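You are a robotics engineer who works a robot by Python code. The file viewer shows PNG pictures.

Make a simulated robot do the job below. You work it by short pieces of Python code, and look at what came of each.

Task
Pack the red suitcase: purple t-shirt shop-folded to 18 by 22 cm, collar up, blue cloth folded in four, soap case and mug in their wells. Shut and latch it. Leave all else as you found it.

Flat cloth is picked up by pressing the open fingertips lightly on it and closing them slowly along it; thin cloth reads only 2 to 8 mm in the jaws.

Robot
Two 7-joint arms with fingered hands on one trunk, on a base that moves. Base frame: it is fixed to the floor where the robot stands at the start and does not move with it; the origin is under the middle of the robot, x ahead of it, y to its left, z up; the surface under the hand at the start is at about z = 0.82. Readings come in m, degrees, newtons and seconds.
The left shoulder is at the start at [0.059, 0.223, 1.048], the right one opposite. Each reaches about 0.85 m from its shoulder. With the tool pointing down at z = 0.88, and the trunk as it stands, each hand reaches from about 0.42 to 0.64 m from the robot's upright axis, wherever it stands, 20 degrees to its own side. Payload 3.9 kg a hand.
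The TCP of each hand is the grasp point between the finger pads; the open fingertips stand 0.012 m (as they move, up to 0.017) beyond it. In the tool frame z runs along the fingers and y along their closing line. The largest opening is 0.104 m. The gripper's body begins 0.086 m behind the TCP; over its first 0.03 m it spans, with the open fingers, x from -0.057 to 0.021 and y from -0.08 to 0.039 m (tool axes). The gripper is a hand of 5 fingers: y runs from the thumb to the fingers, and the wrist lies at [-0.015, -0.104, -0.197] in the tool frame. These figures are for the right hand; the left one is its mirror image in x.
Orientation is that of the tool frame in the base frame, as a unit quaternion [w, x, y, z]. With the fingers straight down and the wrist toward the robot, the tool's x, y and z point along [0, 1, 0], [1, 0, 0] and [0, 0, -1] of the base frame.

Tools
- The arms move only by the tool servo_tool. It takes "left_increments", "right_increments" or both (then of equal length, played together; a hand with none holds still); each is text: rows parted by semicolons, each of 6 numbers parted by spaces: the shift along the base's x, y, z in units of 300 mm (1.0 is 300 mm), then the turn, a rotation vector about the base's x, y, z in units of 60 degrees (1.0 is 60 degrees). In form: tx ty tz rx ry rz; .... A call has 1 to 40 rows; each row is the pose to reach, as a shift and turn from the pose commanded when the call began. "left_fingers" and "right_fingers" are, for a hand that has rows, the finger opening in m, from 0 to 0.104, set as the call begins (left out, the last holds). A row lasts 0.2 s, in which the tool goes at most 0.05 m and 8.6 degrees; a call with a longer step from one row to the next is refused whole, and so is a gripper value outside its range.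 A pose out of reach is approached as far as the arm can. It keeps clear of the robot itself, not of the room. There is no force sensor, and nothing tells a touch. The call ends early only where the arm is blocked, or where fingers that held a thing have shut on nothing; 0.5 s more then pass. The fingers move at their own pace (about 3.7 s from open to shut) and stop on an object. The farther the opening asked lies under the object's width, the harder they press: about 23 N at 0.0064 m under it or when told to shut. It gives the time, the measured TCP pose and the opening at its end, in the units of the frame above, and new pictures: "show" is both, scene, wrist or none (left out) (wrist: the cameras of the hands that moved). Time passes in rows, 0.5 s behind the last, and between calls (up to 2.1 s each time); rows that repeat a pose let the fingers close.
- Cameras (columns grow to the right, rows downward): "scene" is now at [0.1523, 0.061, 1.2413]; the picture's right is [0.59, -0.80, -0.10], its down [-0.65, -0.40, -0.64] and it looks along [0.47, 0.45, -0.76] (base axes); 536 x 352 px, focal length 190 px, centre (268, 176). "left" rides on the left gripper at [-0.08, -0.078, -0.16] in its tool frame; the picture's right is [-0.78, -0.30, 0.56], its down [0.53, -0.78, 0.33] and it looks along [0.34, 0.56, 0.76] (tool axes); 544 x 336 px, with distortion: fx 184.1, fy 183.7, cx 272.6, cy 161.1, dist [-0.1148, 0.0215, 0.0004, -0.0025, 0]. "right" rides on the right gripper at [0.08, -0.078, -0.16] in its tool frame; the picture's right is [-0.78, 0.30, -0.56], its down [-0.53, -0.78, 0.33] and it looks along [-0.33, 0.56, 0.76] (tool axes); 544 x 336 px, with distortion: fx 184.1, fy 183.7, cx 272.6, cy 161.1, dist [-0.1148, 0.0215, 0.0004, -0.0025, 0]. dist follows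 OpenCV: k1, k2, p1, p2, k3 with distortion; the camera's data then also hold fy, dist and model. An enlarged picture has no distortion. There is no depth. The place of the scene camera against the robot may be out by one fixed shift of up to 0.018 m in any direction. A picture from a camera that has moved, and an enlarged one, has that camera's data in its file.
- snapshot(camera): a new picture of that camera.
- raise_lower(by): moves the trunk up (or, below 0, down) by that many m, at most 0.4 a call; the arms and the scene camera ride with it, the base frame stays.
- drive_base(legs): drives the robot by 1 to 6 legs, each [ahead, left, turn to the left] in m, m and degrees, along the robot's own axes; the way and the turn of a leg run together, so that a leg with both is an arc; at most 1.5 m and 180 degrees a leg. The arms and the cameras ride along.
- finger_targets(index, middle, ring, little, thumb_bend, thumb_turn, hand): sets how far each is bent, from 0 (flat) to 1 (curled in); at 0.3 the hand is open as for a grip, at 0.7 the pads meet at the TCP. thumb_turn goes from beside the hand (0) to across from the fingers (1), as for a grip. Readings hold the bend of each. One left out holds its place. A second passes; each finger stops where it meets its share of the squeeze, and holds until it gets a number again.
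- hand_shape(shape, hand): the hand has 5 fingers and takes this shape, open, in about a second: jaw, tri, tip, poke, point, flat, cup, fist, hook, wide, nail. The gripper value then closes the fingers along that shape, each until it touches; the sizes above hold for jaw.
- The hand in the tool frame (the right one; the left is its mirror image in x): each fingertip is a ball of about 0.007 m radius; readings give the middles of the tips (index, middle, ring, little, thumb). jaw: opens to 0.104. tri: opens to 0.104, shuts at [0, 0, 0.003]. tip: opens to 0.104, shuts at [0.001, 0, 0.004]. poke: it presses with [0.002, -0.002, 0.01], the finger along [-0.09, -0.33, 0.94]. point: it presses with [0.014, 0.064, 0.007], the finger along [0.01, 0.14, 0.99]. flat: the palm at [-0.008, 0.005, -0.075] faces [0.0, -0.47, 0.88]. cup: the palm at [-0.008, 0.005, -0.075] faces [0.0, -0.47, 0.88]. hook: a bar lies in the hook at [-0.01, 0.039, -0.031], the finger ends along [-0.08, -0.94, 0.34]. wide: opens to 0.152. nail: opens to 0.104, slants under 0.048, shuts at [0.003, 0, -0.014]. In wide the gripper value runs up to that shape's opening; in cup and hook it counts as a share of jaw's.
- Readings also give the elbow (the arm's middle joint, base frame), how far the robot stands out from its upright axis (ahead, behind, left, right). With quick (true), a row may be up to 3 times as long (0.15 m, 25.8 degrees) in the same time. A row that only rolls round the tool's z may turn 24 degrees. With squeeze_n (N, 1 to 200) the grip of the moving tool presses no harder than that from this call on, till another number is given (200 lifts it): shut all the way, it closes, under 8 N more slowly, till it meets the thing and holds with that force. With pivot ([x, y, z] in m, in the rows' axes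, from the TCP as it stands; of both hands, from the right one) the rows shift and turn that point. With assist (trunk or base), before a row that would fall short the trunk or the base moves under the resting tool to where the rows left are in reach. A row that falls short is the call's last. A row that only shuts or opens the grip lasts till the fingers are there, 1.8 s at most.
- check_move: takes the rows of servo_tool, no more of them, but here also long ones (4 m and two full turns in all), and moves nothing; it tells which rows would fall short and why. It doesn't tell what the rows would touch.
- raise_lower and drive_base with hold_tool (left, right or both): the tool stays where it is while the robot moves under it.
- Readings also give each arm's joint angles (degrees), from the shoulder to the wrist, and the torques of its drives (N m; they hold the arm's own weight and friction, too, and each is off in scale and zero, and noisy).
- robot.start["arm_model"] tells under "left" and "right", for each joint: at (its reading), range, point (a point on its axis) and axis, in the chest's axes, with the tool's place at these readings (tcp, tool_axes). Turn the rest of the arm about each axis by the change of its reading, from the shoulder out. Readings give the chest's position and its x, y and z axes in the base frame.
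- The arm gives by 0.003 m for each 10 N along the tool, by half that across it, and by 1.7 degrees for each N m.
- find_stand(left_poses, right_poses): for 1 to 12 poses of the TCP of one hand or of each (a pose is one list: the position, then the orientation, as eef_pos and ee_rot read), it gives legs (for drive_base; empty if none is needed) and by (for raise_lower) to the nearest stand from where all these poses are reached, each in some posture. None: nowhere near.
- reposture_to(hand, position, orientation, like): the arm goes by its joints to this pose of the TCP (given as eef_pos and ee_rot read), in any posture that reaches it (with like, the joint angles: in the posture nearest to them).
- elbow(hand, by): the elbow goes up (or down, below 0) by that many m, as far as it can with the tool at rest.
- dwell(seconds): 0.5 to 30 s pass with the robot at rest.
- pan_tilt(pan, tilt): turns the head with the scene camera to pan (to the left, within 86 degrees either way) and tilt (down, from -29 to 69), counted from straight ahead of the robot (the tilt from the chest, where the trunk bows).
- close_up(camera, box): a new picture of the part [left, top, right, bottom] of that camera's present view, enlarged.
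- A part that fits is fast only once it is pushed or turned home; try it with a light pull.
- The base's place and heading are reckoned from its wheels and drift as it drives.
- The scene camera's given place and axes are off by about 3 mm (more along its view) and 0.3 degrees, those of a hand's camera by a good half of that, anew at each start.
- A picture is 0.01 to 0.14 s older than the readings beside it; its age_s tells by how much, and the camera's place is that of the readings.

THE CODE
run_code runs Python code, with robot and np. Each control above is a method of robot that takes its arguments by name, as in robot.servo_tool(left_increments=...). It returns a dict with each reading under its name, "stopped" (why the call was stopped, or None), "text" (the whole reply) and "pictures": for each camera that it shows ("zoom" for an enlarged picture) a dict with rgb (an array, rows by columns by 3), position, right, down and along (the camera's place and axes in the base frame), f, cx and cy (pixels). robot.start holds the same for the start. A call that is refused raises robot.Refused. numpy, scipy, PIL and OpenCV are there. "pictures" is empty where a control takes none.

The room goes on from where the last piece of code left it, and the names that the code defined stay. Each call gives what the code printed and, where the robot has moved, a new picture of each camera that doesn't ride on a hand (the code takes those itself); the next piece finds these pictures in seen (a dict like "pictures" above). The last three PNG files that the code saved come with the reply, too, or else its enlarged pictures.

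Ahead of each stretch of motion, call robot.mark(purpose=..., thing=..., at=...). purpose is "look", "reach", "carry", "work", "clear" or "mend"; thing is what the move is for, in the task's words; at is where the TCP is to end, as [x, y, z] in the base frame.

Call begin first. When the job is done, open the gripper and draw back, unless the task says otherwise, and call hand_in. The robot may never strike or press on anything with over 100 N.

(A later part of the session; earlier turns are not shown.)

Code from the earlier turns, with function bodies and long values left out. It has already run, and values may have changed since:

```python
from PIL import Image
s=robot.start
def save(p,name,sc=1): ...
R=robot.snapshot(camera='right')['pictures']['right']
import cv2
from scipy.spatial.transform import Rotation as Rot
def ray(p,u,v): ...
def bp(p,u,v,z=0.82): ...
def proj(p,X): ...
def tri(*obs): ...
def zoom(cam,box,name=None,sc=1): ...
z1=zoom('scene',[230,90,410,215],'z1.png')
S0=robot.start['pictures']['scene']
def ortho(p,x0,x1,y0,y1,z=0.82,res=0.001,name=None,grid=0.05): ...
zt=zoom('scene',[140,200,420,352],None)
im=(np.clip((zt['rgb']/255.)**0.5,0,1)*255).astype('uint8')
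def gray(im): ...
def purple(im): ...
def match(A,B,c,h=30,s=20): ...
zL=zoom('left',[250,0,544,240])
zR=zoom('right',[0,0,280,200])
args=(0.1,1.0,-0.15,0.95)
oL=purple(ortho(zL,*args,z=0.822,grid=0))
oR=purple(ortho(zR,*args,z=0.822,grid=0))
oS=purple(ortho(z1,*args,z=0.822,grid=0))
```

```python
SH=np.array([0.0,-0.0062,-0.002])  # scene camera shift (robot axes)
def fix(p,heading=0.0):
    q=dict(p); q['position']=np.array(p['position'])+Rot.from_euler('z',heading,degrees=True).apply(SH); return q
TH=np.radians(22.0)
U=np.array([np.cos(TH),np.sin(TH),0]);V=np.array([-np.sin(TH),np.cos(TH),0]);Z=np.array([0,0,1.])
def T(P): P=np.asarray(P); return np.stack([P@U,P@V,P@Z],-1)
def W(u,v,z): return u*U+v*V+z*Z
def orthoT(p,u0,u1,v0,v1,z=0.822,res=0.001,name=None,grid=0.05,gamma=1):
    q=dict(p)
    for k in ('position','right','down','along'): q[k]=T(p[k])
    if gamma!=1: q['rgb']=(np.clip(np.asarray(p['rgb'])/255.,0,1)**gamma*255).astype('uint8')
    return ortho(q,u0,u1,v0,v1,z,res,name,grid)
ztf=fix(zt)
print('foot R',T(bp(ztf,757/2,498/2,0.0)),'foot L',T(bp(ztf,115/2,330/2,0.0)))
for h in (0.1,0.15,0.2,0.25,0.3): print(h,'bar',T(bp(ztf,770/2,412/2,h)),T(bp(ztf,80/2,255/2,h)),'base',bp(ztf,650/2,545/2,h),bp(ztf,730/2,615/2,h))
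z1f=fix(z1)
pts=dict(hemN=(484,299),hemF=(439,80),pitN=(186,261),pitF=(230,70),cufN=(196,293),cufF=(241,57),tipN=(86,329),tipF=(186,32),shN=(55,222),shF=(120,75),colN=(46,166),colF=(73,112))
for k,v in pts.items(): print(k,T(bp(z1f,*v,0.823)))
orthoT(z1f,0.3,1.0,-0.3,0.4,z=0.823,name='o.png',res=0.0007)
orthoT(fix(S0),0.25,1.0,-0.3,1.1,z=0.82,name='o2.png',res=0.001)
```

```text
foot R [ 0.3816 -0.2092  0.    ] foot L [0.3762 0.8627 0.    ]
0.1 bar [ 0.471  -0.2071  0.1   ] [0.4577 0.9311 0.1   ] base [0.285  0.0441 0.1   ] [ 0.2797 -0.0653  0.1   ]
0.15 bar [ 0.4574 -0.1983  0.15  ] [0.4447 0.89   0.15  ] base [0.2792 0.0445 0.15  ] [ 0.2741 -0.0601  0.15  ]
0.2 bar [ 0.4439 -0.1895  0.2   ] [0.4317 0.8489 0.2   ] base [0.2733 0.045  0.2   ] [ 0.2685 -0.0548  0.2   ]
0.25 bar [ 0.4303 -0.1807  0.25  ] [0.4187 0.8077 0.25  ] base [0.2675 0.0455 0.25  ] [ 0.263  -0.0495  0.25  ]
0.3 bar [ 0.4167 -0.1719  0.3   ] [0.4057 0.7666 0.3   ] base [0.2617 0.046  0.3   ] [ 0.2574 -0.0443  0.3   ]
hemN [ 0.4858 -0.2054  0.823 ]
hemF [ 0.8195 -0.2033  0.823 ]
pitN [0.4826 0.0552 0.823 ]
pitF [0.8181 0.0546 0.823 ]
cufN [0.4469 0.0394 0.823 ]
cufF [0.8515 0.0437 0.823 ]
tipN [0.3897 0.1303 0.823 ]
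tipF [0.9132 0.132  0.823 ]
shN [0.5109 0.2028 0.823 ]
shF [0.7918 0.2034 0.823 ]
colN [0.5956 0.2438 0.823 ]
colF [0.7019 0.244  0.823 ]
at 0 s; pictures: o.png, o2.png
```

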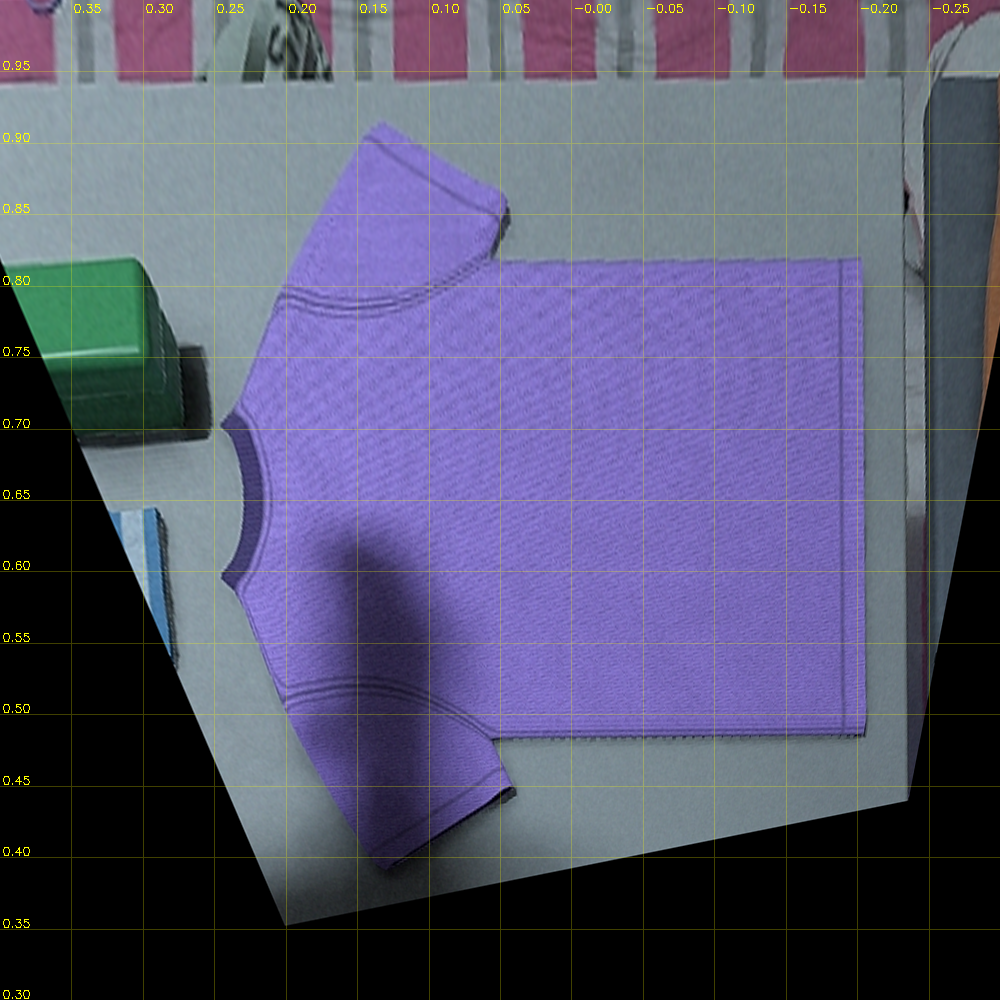

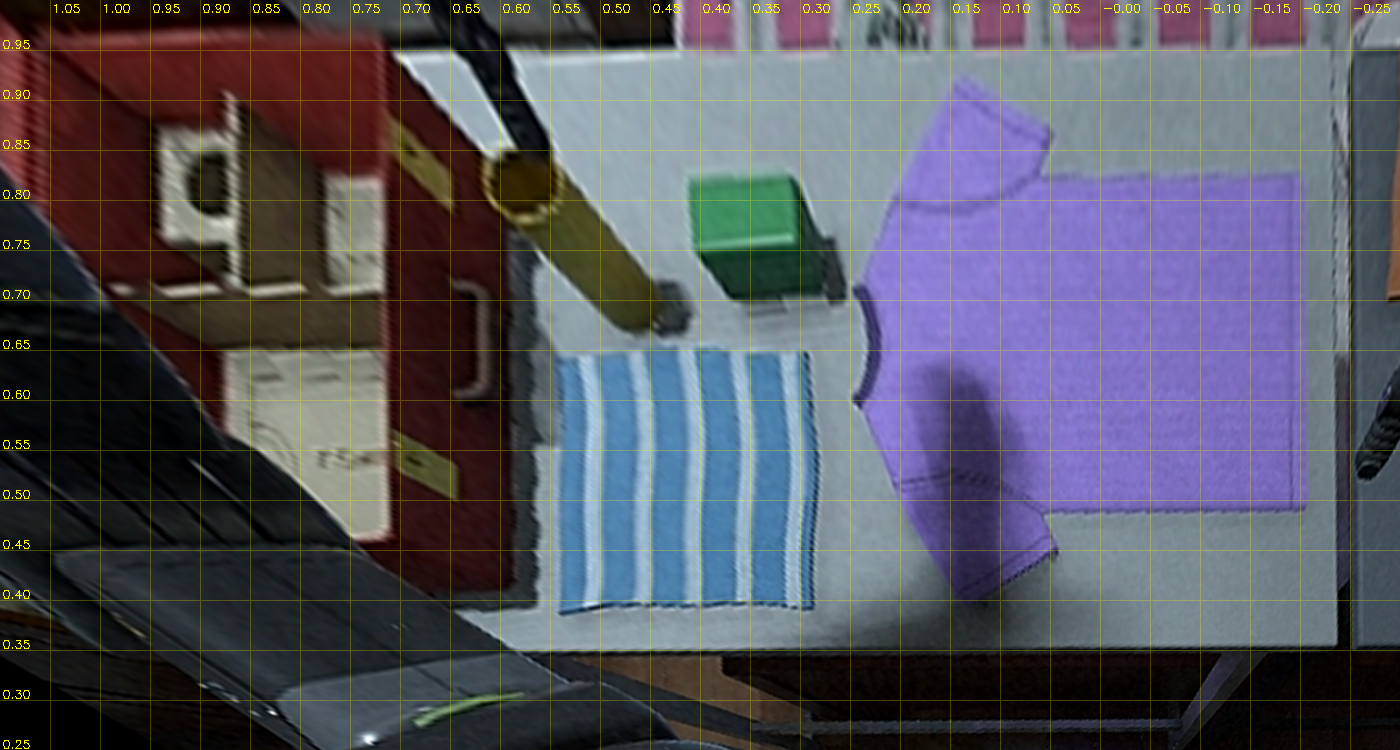

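```python
def q2R(q): return Rot.from_quat([q[1],q[2],q[3],q[0]])
def R2q(R): x,y,z,w=R.as_quat(); return [float(w),float(x),float(y),float(z)]
R0=Rot.from_matrix(np.array([[0,1,0],[1,0,0],[0,0,-1.]]).T)
def ori(yaw=0,pitch=0,roll=0,base=22.0):
    # yaw about z from table's u; pitch>0: fingers point forward (tool y dir); roll about tool's closing dir
    return Rot.from_euler('z',base+yaw,degrees=True)*Rot.from_euler('x',roll,degrees=True)*Rot.from_euler('y',-pitch,degrees=True)*R0
def pose(u,v,z,R): return [float(x) for x in W(u,v,z)]+R2q(R)
for name,l,r in [('near',[pose(0.41,0.11,0.835,ori()),pose(0.72,0.11,0.85,ori())],[pose(0.49,-0.17,0.835,ori()),pose(0.64,-0.17,0.85,ori())]),
                 ('far',[pose(0.88,0.11,0.835,ori()),pose(0.58,0.11,0.85,ori())],[pose(0.815,-0.17,0.835,ori()),pose(0.66,-0.17,0.85,ori())])]:
    r_=robot.find_stand(left_poses=l,right_poses=r);print(name,r_['text'])
for x in (0.25,0.3,0.35,0.65,0.7,0.75,0.8):
    d=(np.array([x,0.15,0.835])-np.array(s['left_eef_pos']))/0.3
    print(x,robot.check_move(left_increments='%f %f %f 0 0 0'%tuple(d))['text'])
```

```text
near legs: [[0.075, 0.15, 0.0]]
by: 0.1
far legs: [[0.075, 0.15, 0.0]]
by: -0.1
0.25 left hand would fall short: row 1 (row 1: joint 4 at its end (1 is at the shoulder); short by 0.224 m and 0.0 degrees; the last pose is in reach with the trunk moved by 0.2 m; with assist the robot looks for a place from which the rows are in reach)
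left fingertips at the last pose, as now bent (base frame): [[0.307, 0.143, 0.834], [0.308, 0.16, 0.833], [0.309, 0.177, 0.837], [0.306, 0.192, 0.856], [0.19, 0.149, 0.835]]
0.3 left hand would fall short: row 1 (row 1: joint 4 at its end (1 is at the shoulder); short by 0.19 m and 0.0 degrees; the last pose is in reach with the trunk moved by 0.15 m; with assist the robot looks for a place from which the rows are in reach)
left fingertips at the last pose, as now bent (base frame): [[0.357, 0.143, 0.834], [0.358, 0.16, 0.833], [0.359, 0.177, 0.837], [0.356, 0.192, 0.856], [0.24, 0.149, 0.835]]
0.35 left hand would fall short: row 1 (row 1: joint 4 at its end (1 is at the shoulder); short by 0.146 m and 0.0 degrees; the last pose is in reach with the trunk moved by 0.1 m; with assist the robot looks for a place from which the rows are in reach)
left fingertips at the last pose, as now bent (base frame): [[0.407, 0.143, 0.834], [0.408, 0.16, 0.833], [0.409, 0.177, 0.837], [0.406, 0.192, 0.856], [0.29, 0.149, 0.835]]
0.65 every row is in reach
left fingertips at the last pose, as now bent (base frame): [[0.707, 0.143, 0.834], [0.708, 0.16, 0.833], [0.709, 0.177, 0.837], [0.706, 0.192, 0.856], [0.59, 0.149, 0.835]]
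0.7 every row is in reach
left fingertips at the last pose, as now bent (base frame): [[0.757, 0.143, 0.834], [0.758, 0.16, 0.833], [0.759, 0.177, 0.837], [0.756, 0.192, 0.856], [0.64, 0.149, 0.835]]
0.75 every row is in reach
left fingertips at the last pose, as now bent (base frame): [[0.807, 0.143, 0.834], [0.808, 0.16, 0.833], [0.809, 0.177, 0.837], [0.806, 0.192, 0.856], [0.69, 0.149, 0.835]]
0.8 left hand would fall short: row 1 (row 1: the arm is stretched; short by 0.009 m and 0.0 degrees; the last pose is in reach with the trunk moved by -0.15 m; with assist the robot looks for a place from which the rows are in reach)
left fingertips at the last pose, as now bent (base frame): [[0.857, 0.143, 0.834], [0.858, 0.16, 0.833], [0.859, 0.177, 0.837], [0.856, 0.192, 0.856], [0.74, 0.149, 0.835]]
at 0 s; pictures: scene
```

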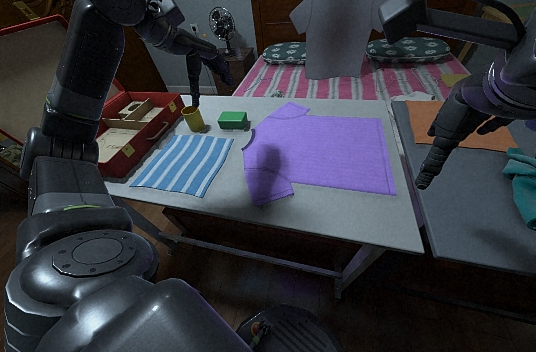

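```python
from scipy.optimize import least_squares
AM=robot.start['arm_model']
def fk(side,q):
    m=AM[side];Rr=np.eye(3);t=np.zeros(3);pts=[]
    for i in range(7):
        a=np.array(m['axis'][i]);p=np.array(m['point'][i]);pts.append(Rr@p+t)
        Ri=Rot.from_rotvec(a/np.linalg.norm(a)*np.radians(q[i]-m['at'][i])).as_matrix()
        t=t+Rr@(p-Ri@p);Rr=Rr@Ri
    return Rr@np.array(m['tcp'])+t, Rr@np.array(m['tool_axes']).T, np.array(pts)
def chest_of(st): return np.array(st['chest position']),np.array(st['chest axes']).T
def chest_at(u,v,head=22.0,st=None):
    st=st or ST
    c,A=chest_of(st);x,y,h=st['robot x, y, heading']
    Rz=Rot.from_euler('z',head-h,degrees=True).as_matrix()
    return W(u,v,0)+Rz@(c-np.array([x,y,0])),Rz@A
def ik(side,P,R,ch,q0,wreg=0.002):
    c,A=ch;Pc=A.T@(P-c);Rc=A.T@R.as_matrix();rg=np.array(AM[side]['range'])
    q0=np.clip(np.array(q0,float),rg[:,0]+2.1,rg[:,1]-2.1)
    def f(q):
        p,Rm,_=fk(side,q)
        return np.r_[(p-Pc)*100,Rot.from_matrix(Rm@Rc.T).as_rotvec()*20,(q-q0)*wreg]
    r=least_squares(f,q0,bounds=(rg[:,0]+2,rg[:,1]-2))
    p,Rm,pts=fk(side,r.x)
    return r.x,np.linalg.norm(p-Pc),np.degrees(np.linalg.norm(Rot.from_matrix(Rm@Rc.T).as_rotvec())),(A@pts.T).T+c
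ST=robot.start
def chain(side,poses,ch,q0=None,n=4):
    q=np.array(q0 if q0 is not None else ST[side+'_joint angles'])
    for P,R in poses:
        q,e,a,pts=ik(side,P,R,ch,q)
        print(side,T(P).round(3),'q',q.round(0),'err %.3f %.1f'%(e,a),'elbow',T(pts[3]).round(2))
    return q
for ur in (0.0,0.03):
    ch=chest_at(ur,-0.02)
    chain('left',[(W(0.43,0.25,0.95),ori()),(W(0.42,0.1,0.835),ori()),(W(0.56,0.1,0.93),ori(pitch=-10)),(W(0.70,0.1,0.85),ori(pitch=-25))],ch)
    chain('right',[(W(0.47,-0.1,0.95),ori()),(W(0.50,-0.18,0.835),ori()),(W(0.56,-0.18,0.88),ori(pitch=-10)),(W(0.63,-0.18,0.85),ori(pitch=-25))],ch)
```

```text
left [0.43 0.25 0.95] q [  64.   59.  -24.  132.   65. -107.   49.] err 0.000 0.0 elbow [0.21 0.47 0.96]
left [0.42  0.1   0.835] q [  59.   35.  -50.  136.   35. -112.   66.] err 0.000 0.0 elbow [0.27 0.37 0.88]
left [0.56 0.1  0.93] q [  81.   23.  -44.   95.   47. -111.   46.] err 0.000 0.0 elbow [0.35 0.31 0.96]
left [0.7  0.1  0.85] q [ 99.  -5. -47.   8.  45. -82.  10.] err 0.004 1.2 elbow [0.38 0.16 1.06]
right [ 0.47 -0.1   0.95] q [ 117.   34.  -90.  119. -109.   89.  -94.] err 0.000 0.0 elbow [ 0.32 -0.41  1.13]
right [ 0.5   -0.18   0.835] q [ 105.   47.  -99.  121. -126.   75. -100.] err 0.000 0.0 elbow [ 0.29 -0.48  1.07]
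right [ 0.56 -0.18  0.88] q [ 108.   40.  -93.   98. -107.   77. -119.] err 0.000 0.0 elbow [ 0.32 -0.44  1.09]
right [ 0.63 -0.18  0.85] q [ 102.   23.  -90.   59.  -95.   82. -143.] err 0.000 0.0 elbow [ 0.36 -0.36  1.06]
left [0.43 0.25 0.95] q [  62.   63.  -21.  137.   69. -107.   53.] err 0.000 0.0 elbow [0.22 0.49 0.97]
left [0.42  0.1   0.835] q [  63.   38.  -56.  142.   38. -113.   74.] err 0.000 0.0 elbow [0.31 0.39 0.9 ]
left [0.56 0.1  0.93] q [  82.   27.  -48.  103.   53. -112.   53.] err 0.000 0.0 elbow [0.37 0.33 0.97]
left [0.7  0.1  0.85] q [ 91.   7. -53.  37.  50. -93.  23.] err 0.000 0.0 elbow [0.41 0.22 1.01]
right [ 0.47 -0.1   0.95] q [ 118.   34.  -89.  125. -108.   91.  -90.] err 0.000 0.0 elbow [ 0.35 -0.42  1.14]
right [ 0.5   -0.18   0.835] q [ 105.   49. -100.  127. -128.   77.  -96.] err 0.000 0.0 elbow [ 0.31 -0.48  1.07]
right [ 0.56 -0.18  0.88] q [ 109.   42.  -94.  106. -107.   79. -115.] err 0.000 0.0 elbow [ 0.34 -0.46  1.09]
right [ 0.63 -0.18  0.85] q [ 103.   28.  -91.   71.  -95.   82. -137.] err 0.000 0.0 elbow [ 0.38 -0.38  1.07]
at 0 s; pictures: none, as the robot has not moved
```

```python
CMD={}
def sync(st,sides=('left','right')):
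    global ST
    ST=st
    for sd in sides: CMD[sd]=(np.array(st[sd+'_eef_pos']),q2R(st[sd+'_ee_rot']))
def brief(st):
    print('t',st['time'],'stopped',st['stopped'],'base',st['robot x, y, heading'],'T',T(np.r_[st['robot x, y, heading'][:2],0])[:2],'chest',T(st['chest position']))
    for sd in ('left','right'):
        P=np.array(st[sd+'_eef_pos']);Rr=q2R(st[sd+'_ee_rot'])
        e=(P-CMD[sd][0]) if sd in CMD else P*0
        print(' ',sd,T(P),'err',T(e)*1000,'ang %.1f'%np.degrees((Rr*CMD[sd][1].inv()).magnitude()),'w',st[sd+'_width'],'elbow',T(st[sd+'_elbow']).round(2),'q',st[sd+'_joint angles'])
def drive_to(u,v,head=22.0,**kw):
    x,y,h=ST['robot x, y, heading'];d=W(u,v,0)-np.array([x,y,0]);dh=head-h
    # arc leg: the chord lies along the mean heading
    dl=Rot.from_euler('z',-(h+dh/2),degrees=True).apply(d)
    if abs(dh)>1: dl=dl*np.radians(dh/2)/np.sin(np.radians(dh/2))
    st=robot.drive_base(legs=[[float(dl[0]),float(dl[1]),float(dh)]],**kw);sync(st);return st
robot.mark(purpose='reach',thing='purple t-shirt, near sleeve and hem',at=list(map(float,W(0.43,0.10,0.835))))
st=drive_to(0.015,-0.02);brief(st)
st=robot.raise_lower(by=0.06,hold_tool='both');sync(st);brief(st);print(st['chest axes'],st['trunk travel left (down, up)'])
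st=robot.pan_tilt(pan=0,tilt=42);sync(st)
```

```text
t 1.7 stopped None base [0.0179, -0.0196, 21.7] T [ 0.0093 -0.0249] chest [ 0.0292 -0.021   1.0544]
  left [0.4373 0.4319 1.0316] err [0. 0. 0.] ang 0.0 w 0.1037 elbow [0.12 0.52 1.03] q [57.6, 81.7, -6.5, 107.8, 83.6, -96.6, 18.8]
  right [ 0.4461 -0.0227  1.0302] err [0. 0. 0.] ang 0.0 w 0.1037 elbow [ 0.35 -0.34  1.19] q [126.0, 19.8, -82.3, 111.5, -98.0, 97.5, -89.4]
t 3.5 stopped None base [0.0179, -0.0197, 21.7] T [ 0.0092 -0.025 ] chest [ 0.0063 -0.0211  1.1166]
  left [0.4375 0.4317 1.031 ] err [0. 0. 0.] ang 0.0 w 0.1037 elbow [0.06 0.53 1.14] q [35.0, 93.7, -10.4, 109.9, 87.4, -72.3, 20.3]
  right [ 0.4465 -0.0233  1.029 ] err [0. 0. 0.] ang 0.0 w 0.1037 elbow [ 0.34 -0.34  1.23] q [116.2, 20.3, -89.9, 113.5, -105.8, 91.0, -87.0]
[[0.9247, 0.3694, -0.0925], [-0.3711, 0.9286, -0.0019], [0.0852, 0.0361, 0.9957]] [-0.233, 0.159]
at 5 s; pictures: scene
```

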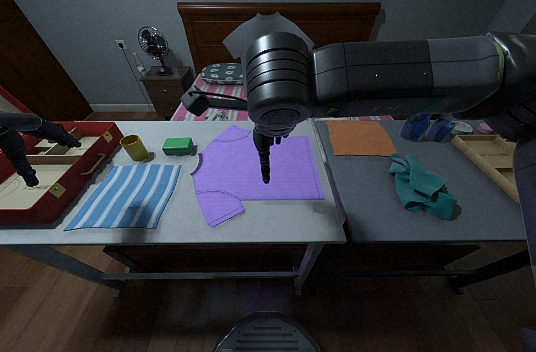

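```python
def snap(c): 
    p=robot.snapshot(camera=c)['pictures'][c]
    return fix(p,ST['robot x, y, heading'][2]) if c=='scene' else p
def zs(box,name=None,sc=2): return fix(zoom('scene',box,name,sc),ST['robot x, y, heading'][2])
def aim(cam,P,half=0.1,name=None,sc=2):
    # enlarged picture around a world point
    p=snap(cam);c=proj(p,P)[0];d=np.linalg.norm(P-p['position']);w=max(half*p['f']/d,20)
    H,Wd=p['rgb'].shape[:2];h=w*H/Wd
    b=[max(0,c[0]-w),max(0,c[1]-h),min(Wd,c[0]+w),min(H,c[1]+h)]
    b=[int(round(x)) for x in b]
    return zs(b,name,sc) if cam=='scene' else zoom(cam,b,name,sc)
L1=snap('left');R1=snap('right');S1=zs([170,110,350,240])
a=orthoT(S1,0.3,1.0,-0.3,0.4,z=0.822,res=0.001)
b=orthoT(R1,0.3,1.0,-0.3,0.4,z=0.822,res=0.001)
Image.fromarray(np.hstack([a,b])).save('o.png')
save(L1,'l.png',2)
zsuit=zs([0,105,140,235],'z1.png')
```

```text
at 5 s; pictures: o.png, l.png, z1.png
```

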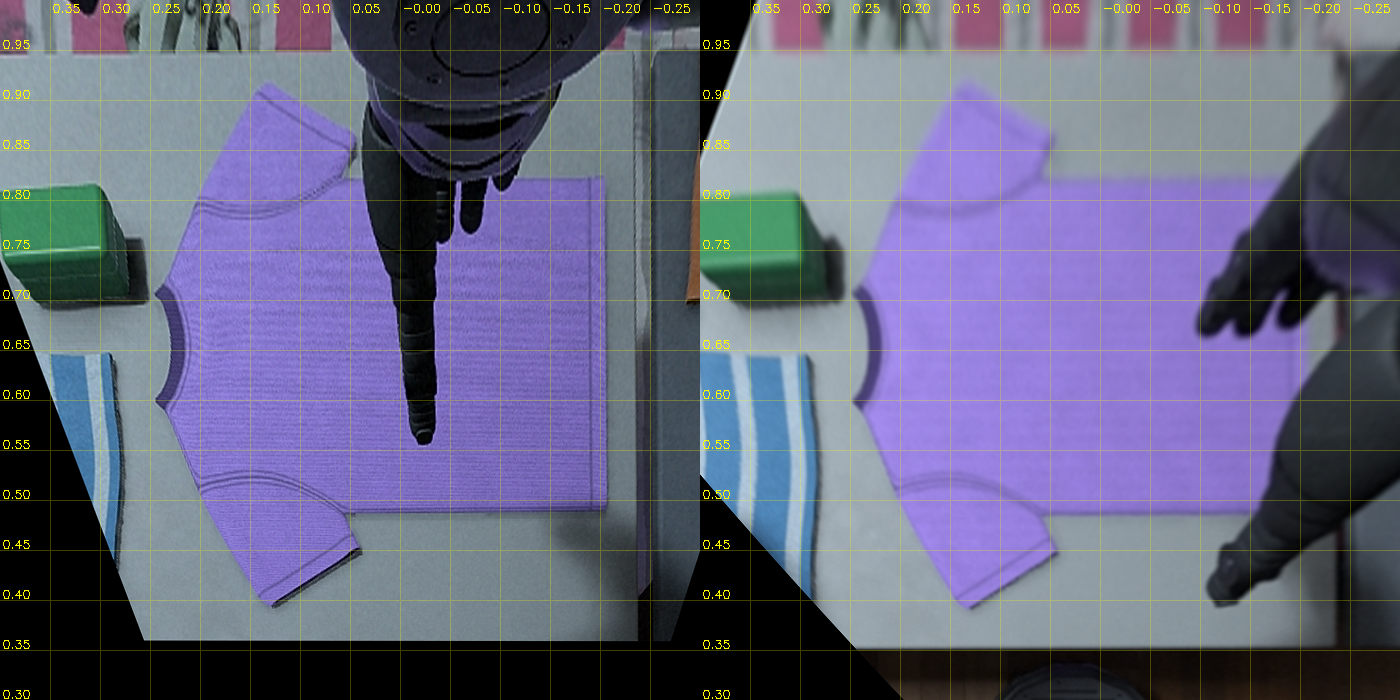

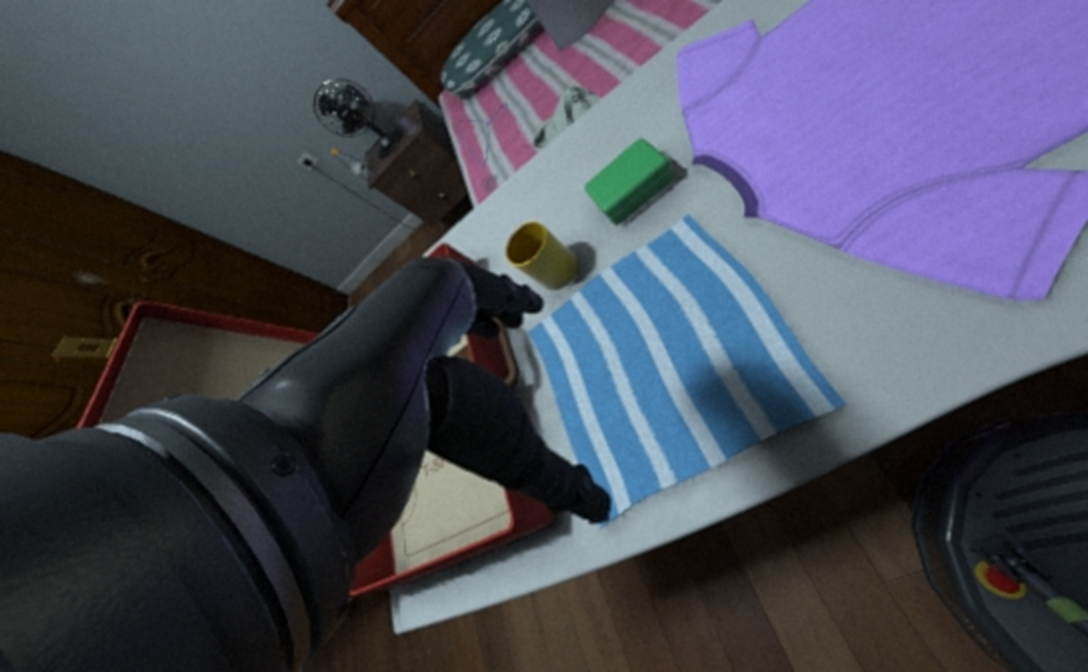

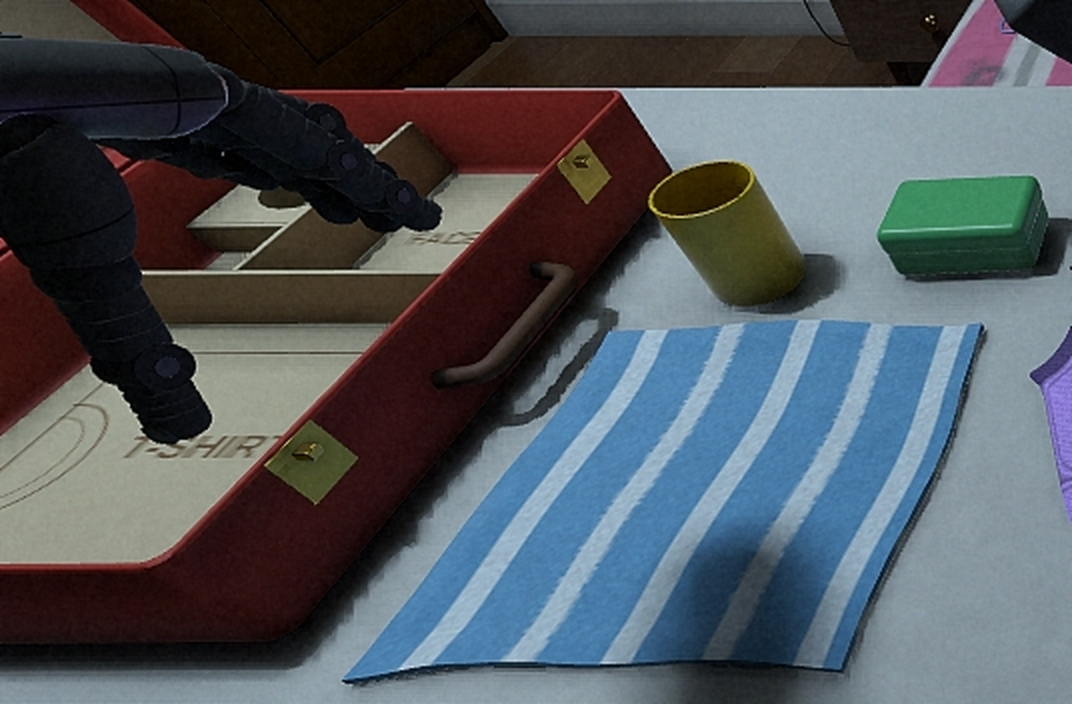

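```python
from scipy.spatial.transform import Slerp
from scipy.interpolate import CubicSpline, PchipInterpolator
def rows_of(sd,poses):
    P0,Q0=CMD[sd]
    return '; '.join(' '.join('%.5f'%x for x in np.r_[(P-P0)/0.3,np.degrees((Q*Q0.inv()).as_rotvec())/60]) for P,Q in poses)
def dense(sd,wps,start=None,smooth=True,N=400):
    P0,Q0=start or CMD[sd]
    Ps=np.array([P0]+[w[0] for w in wps]);Qs=Rot.concatenate([Q0]+[w[1] for w in wps])
    d=np.array([max(np.linalg.norm(Ps[i+1]-Ps[i]),np.degrees((Qs[i+1]*Qs[i].inv()).magnitude())*0.05/8.6,1e-5) for i in range(len(wps))])
    t=np.r_[0,np.cumsum(d)]/d.sum();tt=np.linspace(0,1,N)
    PP=PchipInterpolator(t,Ps)(tt) if smooth and len(wps)>1 else np.stack([np.interp(tt,t,Ps[:,k]) for k in range(3)],-1)
    QQ=Slerp(t,Qs)(tt)
    c=np.r_[0,np.cumsum(np.maximum(np.linalg.norm(np.diff(PP,axis=0),axis=1),np.degrees((QQ[1:]*QQ[:-1].inv()).magnitude())*0.05/8.6)+1e-9)]
    return PP,QQ,c
def sample(D,n,ease=True):
    PP,QQ,c=D;s_=np.arange(1,n+1)/n
    if ease and n>3: s_=0.6*s_+0.4*(3*s_**2-2*s_**3)
    idx=np.interp(s_*c[-1],c,np.arange(len(c)));sl=Slerp(np.arange(len(c)),QQ)
    return [(np.array([np.interp(i,np.arange(len(c)),PP[:,k]) for k in range(3)]),sl(i)) for i in idx]
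def plan(step=0.04,n=None,smooth=True,ease=True,**w):
    D={sd:dense(sd,x,smooth=smooth) for sd,x in w.items() if x}
    n=n or max(1,int(np.ceil(max(d[2][-1] for d in D.values())/step)))
    return {sd:sample(d,n,ease) for sd,d in D.items()}
def play(pl,lf=None,rf=None,check=False,quiet=False,**kw):
    global ST
    a={sd+'_increments':rows_of(sd,p) for sd,p in pl.items()}
    if check: 
        t=robot.check_move(**a)['text'];print('\n'.join(l for l in t.split('\n') if 'fingertips at' not in l));return t
    if lf is not None: a['left_fingers']=lf
    if rf is not None: a['right_fingers']=rf
    st=robot.servo_tool(**a,**kw);ST=st
    for sd,p in pl.items(): CMD[sd]=p[-1]
    if st['stopped'] or 'short' in st['text']:
        print('!!',st['text'][:600])
    if not quiet: brief(st)
    return st
def go(left=None,right=None,lf=None,rf=None,step=0.04,n=None,smooth=True,ease=True,**kw):
    return play(plan(step=step,n=n,smooth=smooth,ease=ease,left=left,right=right),lf,rf,**kw)
def tips(sd,st=None):
    st=st or ST
    return T(np.array(st[sd+'_eef_pos'])+q2R(st[sd+'_ee_rot']).apply(np.array(st[sd+'_fingertips'])))
lw=[(W(0.445,0.20,0.95),ori()),(W(0.441,0.105,0.862),ori())]
rw=[(W(0.513,-0.17,0.862),ori())]
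go(lw,rw,check=True)
chain('left',lw,chest_of(ST));chain('right',rw,chest_of(ST))
```

```text
every row is in reach
left [0.445 0.2   0.95 ] q [  57.   52.  -36.  131.   51. -102.   54.] err 0.000 0.0 elbow [0.22 0.45 0.99]
left [0.441 0.105 0.862] q [  52.   37.  -53.  129.   30. -102.   63.] err 0.000 0.0 elbow [0.25 0.38 0.93]
right [ 0.513 -0.17   0.862] q [ 100.   43. -106.  115. -130.   69.  -97.] err 0.000 0.0 elbow [ 0.29 -0.46  1.13]
at 5 s; pictures: scene
```

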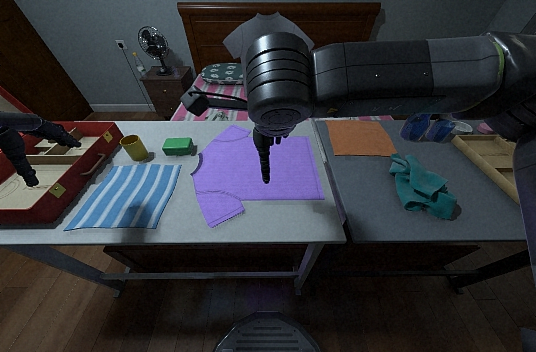

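```python
st=go(lw,rw,lf=0.035,rf=0.032)
print(st['left_fingertips'],st['right_fingertips'],st['left_bend'],st['right_bend'])
print(tips('left'),tips('right'));print(st['left_joint torques'],st['right_joint torques'])
L2=snap('left');R2=snap('right');save(L2,'l.png',2);save(R2,'r.png',2)
```

```text
t 8.2 stopped None base [0.0179, -0.0197, 21.7] T [ 0.0092 -0.025 ] chest [ 0.007  -0.0233  1.1169]
  left [0.4407 0.1045 0.8631] err [-0.2586 -0.495   1.1   ] ang 0.3 w 0.0358 elbow [0.25 0.38 0.93] q [50.5, 36.2, -51.1, 129.8, 29.5, -103.4, 62.3]
  right [ 0.5114 -0.1702  0.8636] err [-1.6061 -0.1621  1.6   ] ang 0.3 w 0.032 elbow [ 0.29 -0.46  1.12] q [98.7, 43.6, -104.1, 115.5, -130.3, 70.0, -97.4]
[[-0.0065, 0.0242, 0.0038], [0.0117, 0.0249, 0.0049], [0.0269, 0.025, -0.0004], [0.0423, 0.0266, -0.0118], [0.0, -0.0247, 0.0034]] [[0.006, 0.0229, 0.0046], [-0.0117, 0.0228, 0.0042], [-0.0271, 0.0238, -0.0006], [-0.043, 0.0263, -0.0112], [-0.0001, -0.0239, 0.003]] [0.57, 0.56, 0.57, 0.57, 0.56, 1.0] [0.58, 0.58, 0.57, 0.58, 0.57, 1.0]
[[0.4649 0.0979 0.8593]
 [0.4657 0.1161 0.8581]
 [0.4659 0.1313 0.8634]
 [0.4675 0.1467 0.8748]
 [0.416  0.1046 0.8597]] [[ 0.5343 -0.1643  0.859 ]
 [ 0.5341 -0.182   0.8594]
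 [ 0.5351 -0.1974  0.8642]
 [ 0.5375 -0.2133  0.8748]
 [ 0.4875 -0.1702  0.8606]]
[14.55, 3.51, 4.6, 1.49, -0.35, 0.44, -0.16] [16.36, -0.41, 6.63, -0.65, -0.79, -0.12, -0.3]
at 8 s; pictures: scene, l.png, r.png
```

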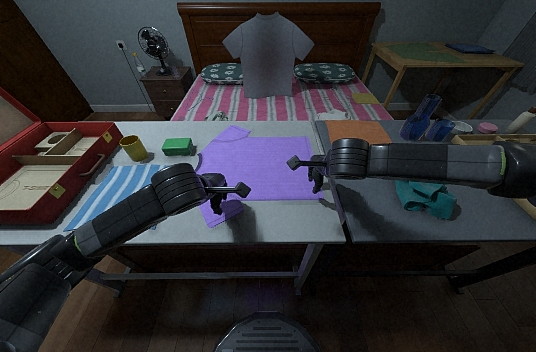

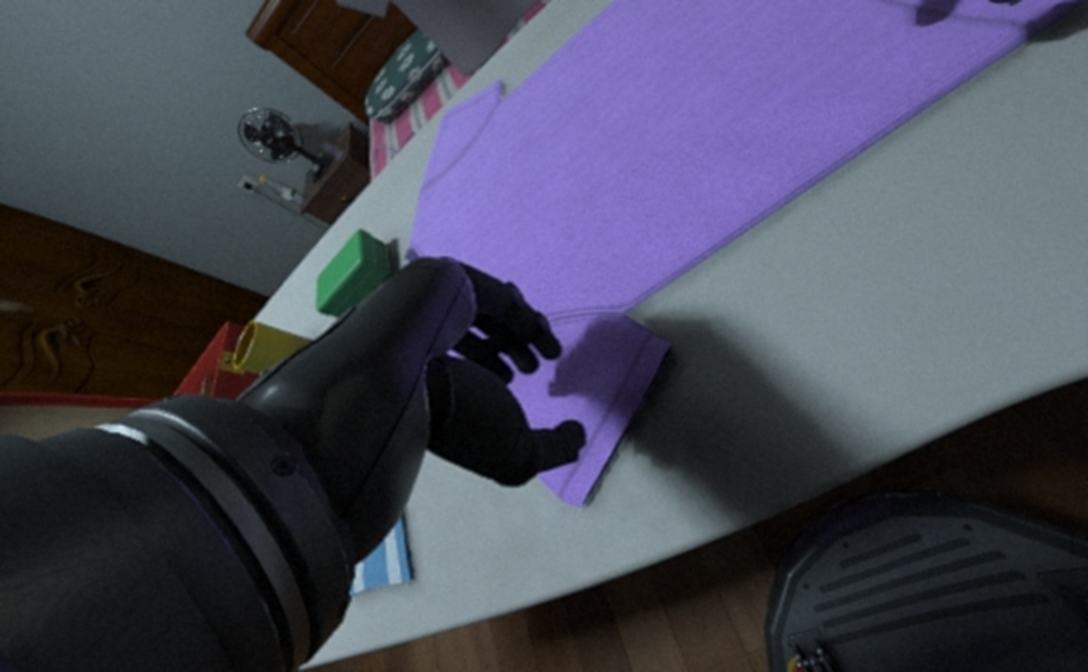

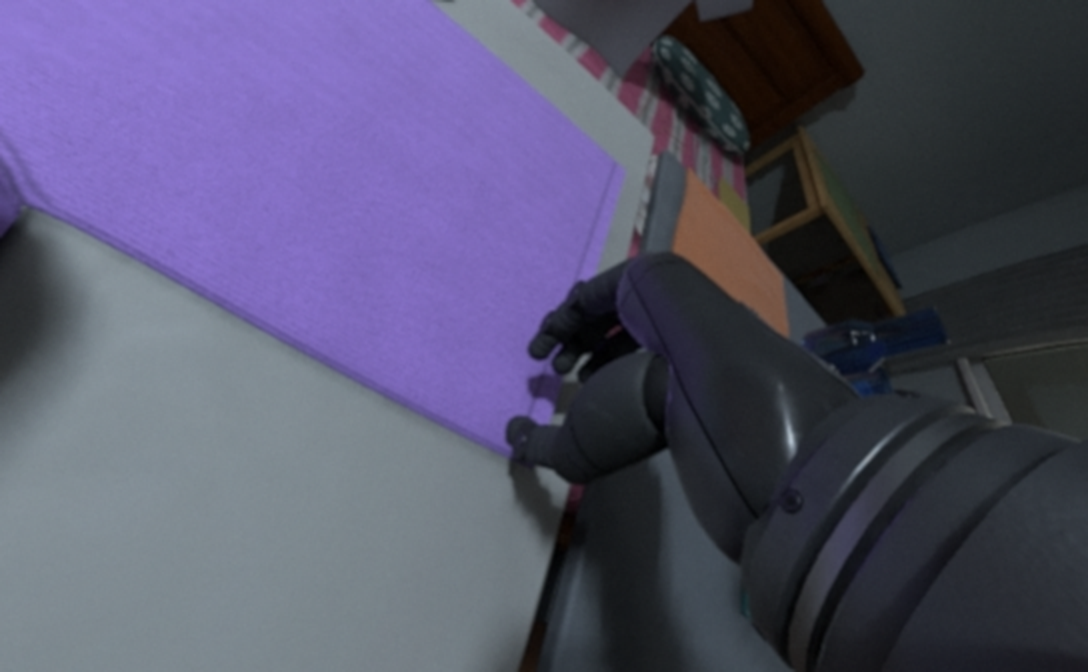

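```python
zl=aim('left',W(0.47,0.06,0.823),0.07,'z1.png');zr=aim('right',W(0.47,0.04,0.823),0.07,'z2.png')
for z in (0.816,0.819,0.822,0.825):
    # table front edge seen from several cameras
    out=[]
    for nm,p,v0,v1 in (('L2',L2,-0.05,0.12),('R1',R1,0.0,0.2),('L1',L1,0.2,0.4),('R0',R,-0.15,0.05)):
        im=gray(orthoT(p,0.32,0.38,v0,v1,z=z,res=0.0005,grid=0)).mean(1)
        g=-np.gradient(im);i=np.argmax(g);w=g[i-6:i+7].clip(0);ii=(np.arange(i-6,i+7)*w).sum()/w.sum()
        out.append('%s %.4f'%(nm,0.38-ii*0.0005))
    print(z,out)
for z in (0.816,0.819,0.822,0.825,0.828):
    a=[purple(orthoT(p,0.42,0.55,0.0,0.12,z=z,res=0.0005,grid=0)) for p in (zl,zr,R1,L1)]
    print(z,[match(a[0],b,(130,130),h=36,s=30) for b in a[1:]])
```

```text
0.816 ['L2 0.3508', 'R1 0.3518', 'L1 0.3498', 'R0 0.3526']
0.819 ['L2 0.3510', 'R1 0.3519', 'L1 0.3498', 'R0 0.3529']
0.822 ['L2 0.3513', 'R1 0.3521', 'L1 0.3499', 'R0 0.3529']
0.825 ['L2 0.3514', 'R1 0.3522', 'L1 0.3501', 'R0 0.3530']
0.816 [(-1, 7, 0.67), (-6, -1, 0.95), (-4, 8, 0.96)]
0.819 [(-3, 14, 0.64), (-7, -2, 0.95), (-5, 2, 0.96)]
0.822 [(-5, 19, 0.61), (-9, -3, 0.95), (-7, -4, 0.96)]
0.825 [(-6, 26, 0.58), (-11, -4, 0.95), (-8, -10, 0.96)]
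0.828 [(-9, 30, 0.54), (-12, -4, 0.95), (-10, -16, 0.96)]
at 8 s; pictures: z1.png, z2.png
```

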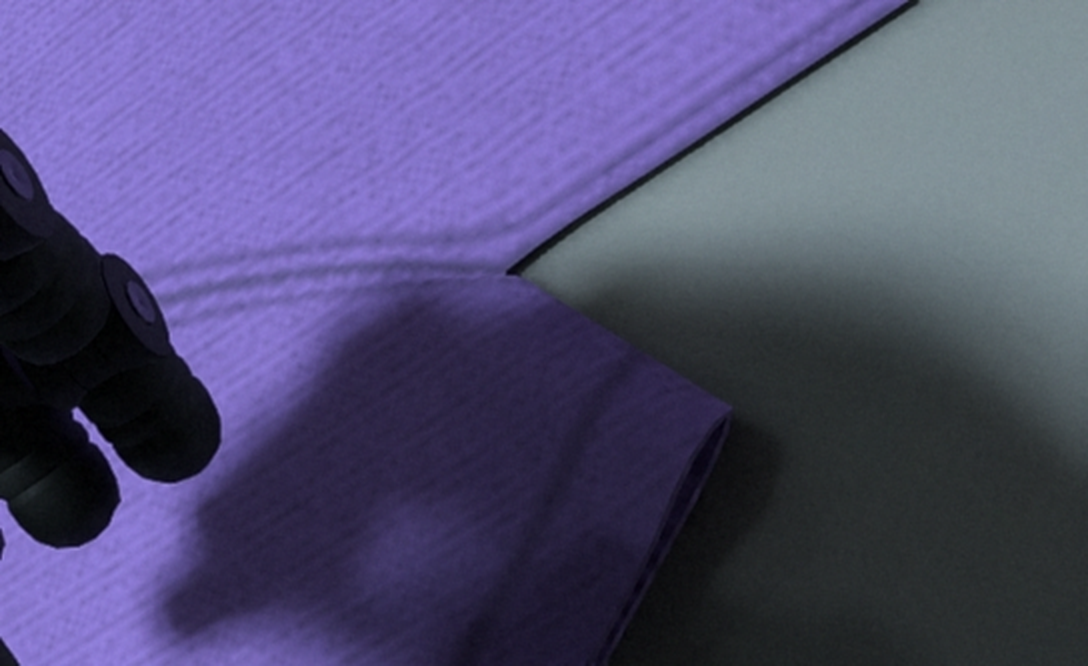

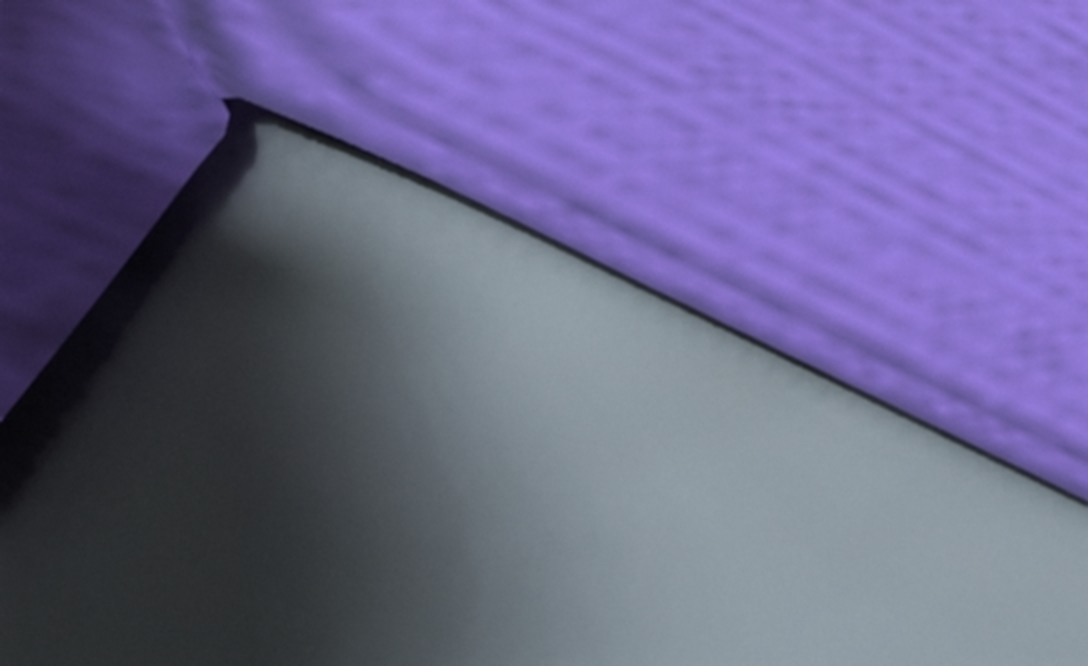

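```python
X,e=tri((zl,507/2,273/2),(zr,226/2,99/2));print(T(X),e)
X,e=tri((zl,526/2,277/2),(zr,256/2,124/2));print('shadow corner',T(X),e)
X,e=tri((L2,668/2,346/2),(L1,1090/2,172/2));print(T(X),e)
X,e=tri((L2,581/2,506/2),(L1,1046/2,297/2));print(T(X),e)
# right table edge from R2 and R1
for z in (0.814,0.818,0.822):
    print(z,T(bp(R2,545/2,610/2,z)),T(bp(R2,622/2,170/2,z)),T(bp(L2,500/2,82/2,z)))
```

```text
[0.4814 0.0595 0.8207] [0.0009529258946737731, 0.0009529258946738065]
shadow corner [0.4807 0.058  0.8189] [0.0013684017046656472, 0.0013684017046655113]
[0.4528 0.0453 0.8173] [0.0034859906866543055, 0.0034859906866542495]
[0.3894 0.131  0.8233] [0.00038728392206705627, 0.00038728392206711953]
0.814 [ 0.4144 -0.2479  0.814 ] [ 0.8324 -0.206   0.814 ] [0.8745 0.0508 0.814 ]
0.818 [ 0.4148 -0.2449  0.818 ] [ 0.8249 -0.2038  0.818 ] [0.8647 0.0503 0.818 ]
0.822 [ 0.4152 -0.2419  0.822 ] [ 0.8173 -0.2015  0.822 ] [0.855  0.0497 0.822 ]
at 8 s; pictures: none, as the robot has not moved
```

```python
st=go([(W(0.441,0.105,0.8295),ori())],[(W(0.515,-0.17,0.8295),ori())],n=5)
print(tips('left'),tips('right'));print(st['left_joint torques'],st['right_joint torques'],st['left_bend'],st['right_bend'])
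zl=aim('left',W(0.441,0.105,0.823),0.07,'z1.png');zr=aim('right',W(0.513,-0.17,0.823),0.07,'z2.png')
```

```text
t 9.6 stopped None base [0.0179, -0.0197, 21.7] T [ 0.0092 -0.025 ] chest [ 0.006  -0.0233  1.1171]
  left [0.4406 0.1038 0.833 ] err [-0.4281 -1.1815  3.5   ] ang 0.3 w 0.0362 elbow [0.24 0.38 0.92] q [46.8, 36.9, -53.3, 128.3, 25.2, -98.9, 62.4]
  right [ 0.5143 -0.1706  0.8329] err [-0.7478 -0.5619  3.4   ] ang 0.3 w 0.0323 elbow [ 0.3  -0.46  1.11] q [95.0, 42.8, -105.5, 113.6, -134.9, 67.8, -95.8]
[[0.4647 0.0972 0.8292]
 [0.4655 0.1154 0.8281]
 [0.4657 0.1306 0.8334]
 [0.4673 0.146  0.8448]
 [0.4159 0.1039 0.8296]] [[ 0.536  -0.1645  0.8291]
 [ 0.5376 -0.1816  0.829 ]
 [ 0.5379 -0.1978  0.8336]
 [ 0.5404 -0.2137  0.8442]
 [ 0.4904 -0.1706  0.8299]]
[11.55, 3.66, 3.44, 1.26, 0.03, 0.14, -0.18] [13.66, -0.26, 5.22, -0.52, -0.56, -0.08, -0.2] [0.57, 0.57, 0.57, 0.57, 0.56, 1.0] [0.58, 0.58, 0.57, 0.58, 0.57, 1.0]
at 10 s; pictures: scene, z1.png, z2.png
```

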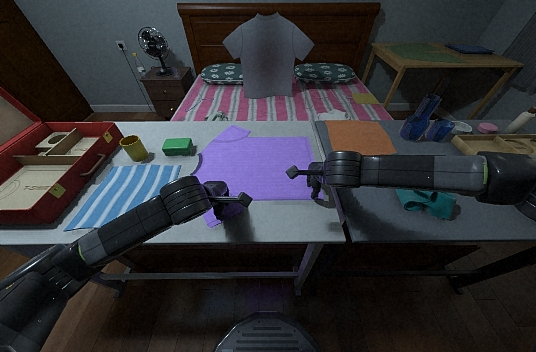

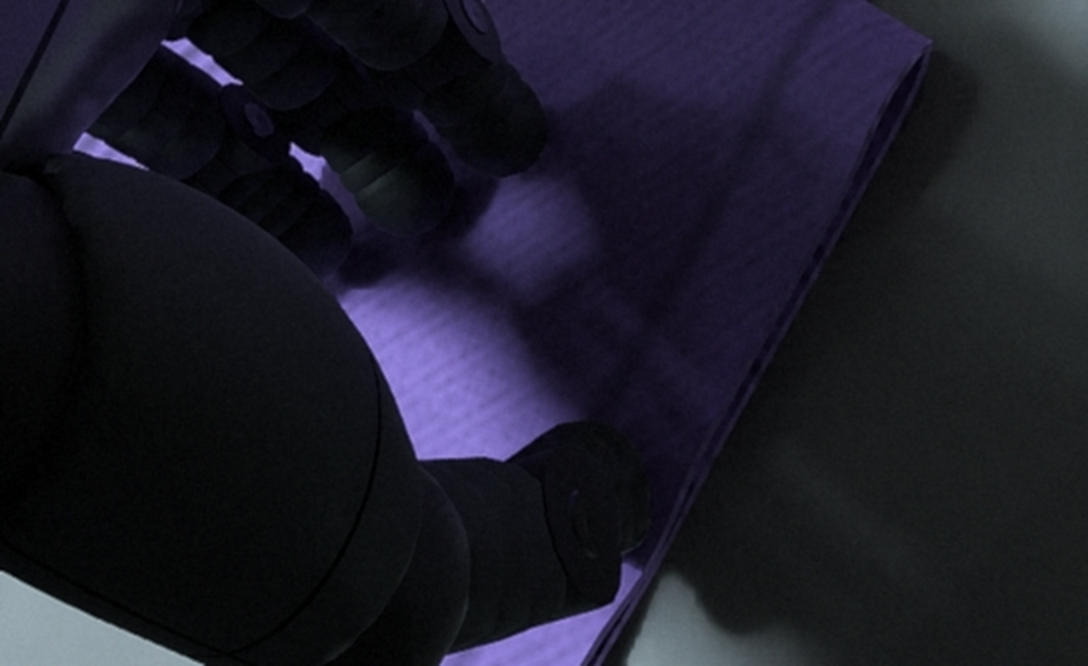

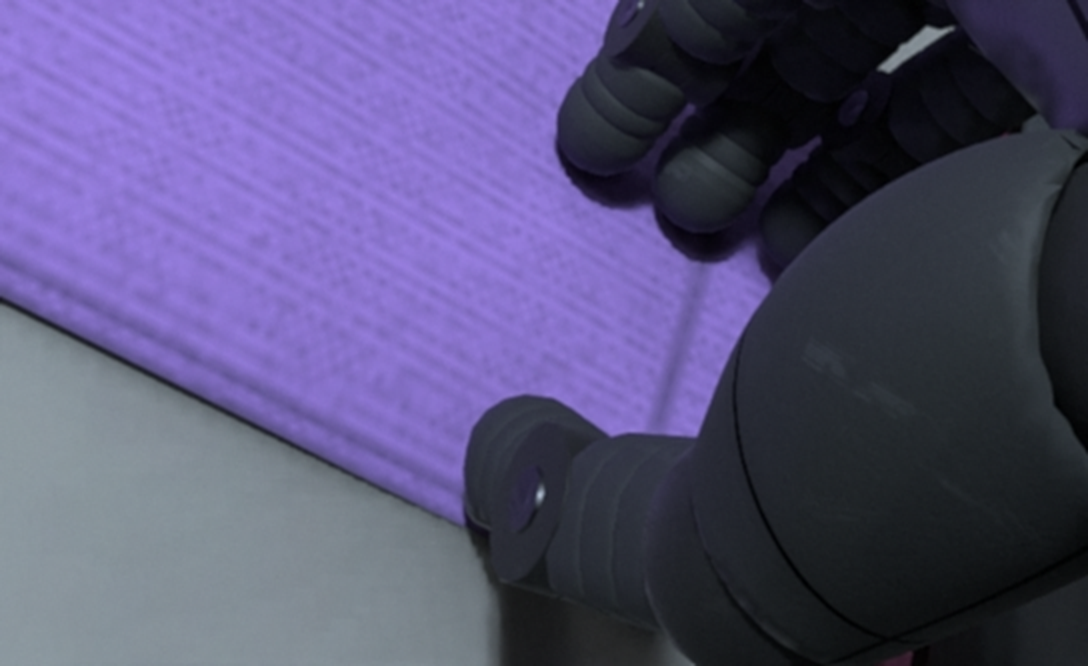

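```python
def pinch(shift,n=7,extra=3,dz=0.0005,**kw):
    pl={}
    for sd,d in shift.items():
        P,Q=CMD[sd];pl[sd]=[(P+(np.array(d)+dz*Z)*min(1,(i+1)/n),Q) for i in range(n+extra)]
    return play(pl,lf=0.0 if 'left' in shift else None,rf=0.0 if 'right' in shift else None,**kw)
st=pinch({'left':U*0.014,'right':U*0.013},n=6,extra=3)
print(tips('left'),tips('right'))
zl=aim('left',W(0.455,0.105,0.823),0.08,'z1.png');zr=aim('right',W(0.525,-0.17,0.823),0.08,'z2.png')
```

```text
t 12.0 stopped None base [0.0179, -0.0197, 21.7] T [ 0.0092 -0.025 ] chest [ 0.0059 -0.0233  1.1173]
  left [0.4545 0.1038 0.8336] err [-0.5195 -1.1925  3.6   ] ang 0.3 w 0.0 elbow [0.24 0.38 0.92] q [47.8, 36.3, -52.8, 125.5, 25.9, -97.5, 61.0]
  right [ 0.5271 -0.1696  0.8339] err [-0.9499  0.415   3.9   ] ang 0.2 w 0.0 elbow [ 0.3  -0.45  1.11] q [95.8, 41.6, -106.2, 110.7, -133.5, 66.1, -97.0]
[[0.4579 0.0984 0.8295]
 [0.4592 0.115  0.8292]
 [0.4548 0.1309 0.8328]
 [0.4569 0.1456 0.846 ]
 [0.4494 0.1049 0.8315]] [[ 0.5311 -0.1648  0.8309]
 [ 0.5311 -0.1802  0.8293]
 [ 0.5268 -0.1976  0.8336]
 [ 0.528  -0.2114  0.8469]
 [ 0.5171 -0.1696  0.8292]]
at 13 s; pictures: scene, z1.png, z2.png
```

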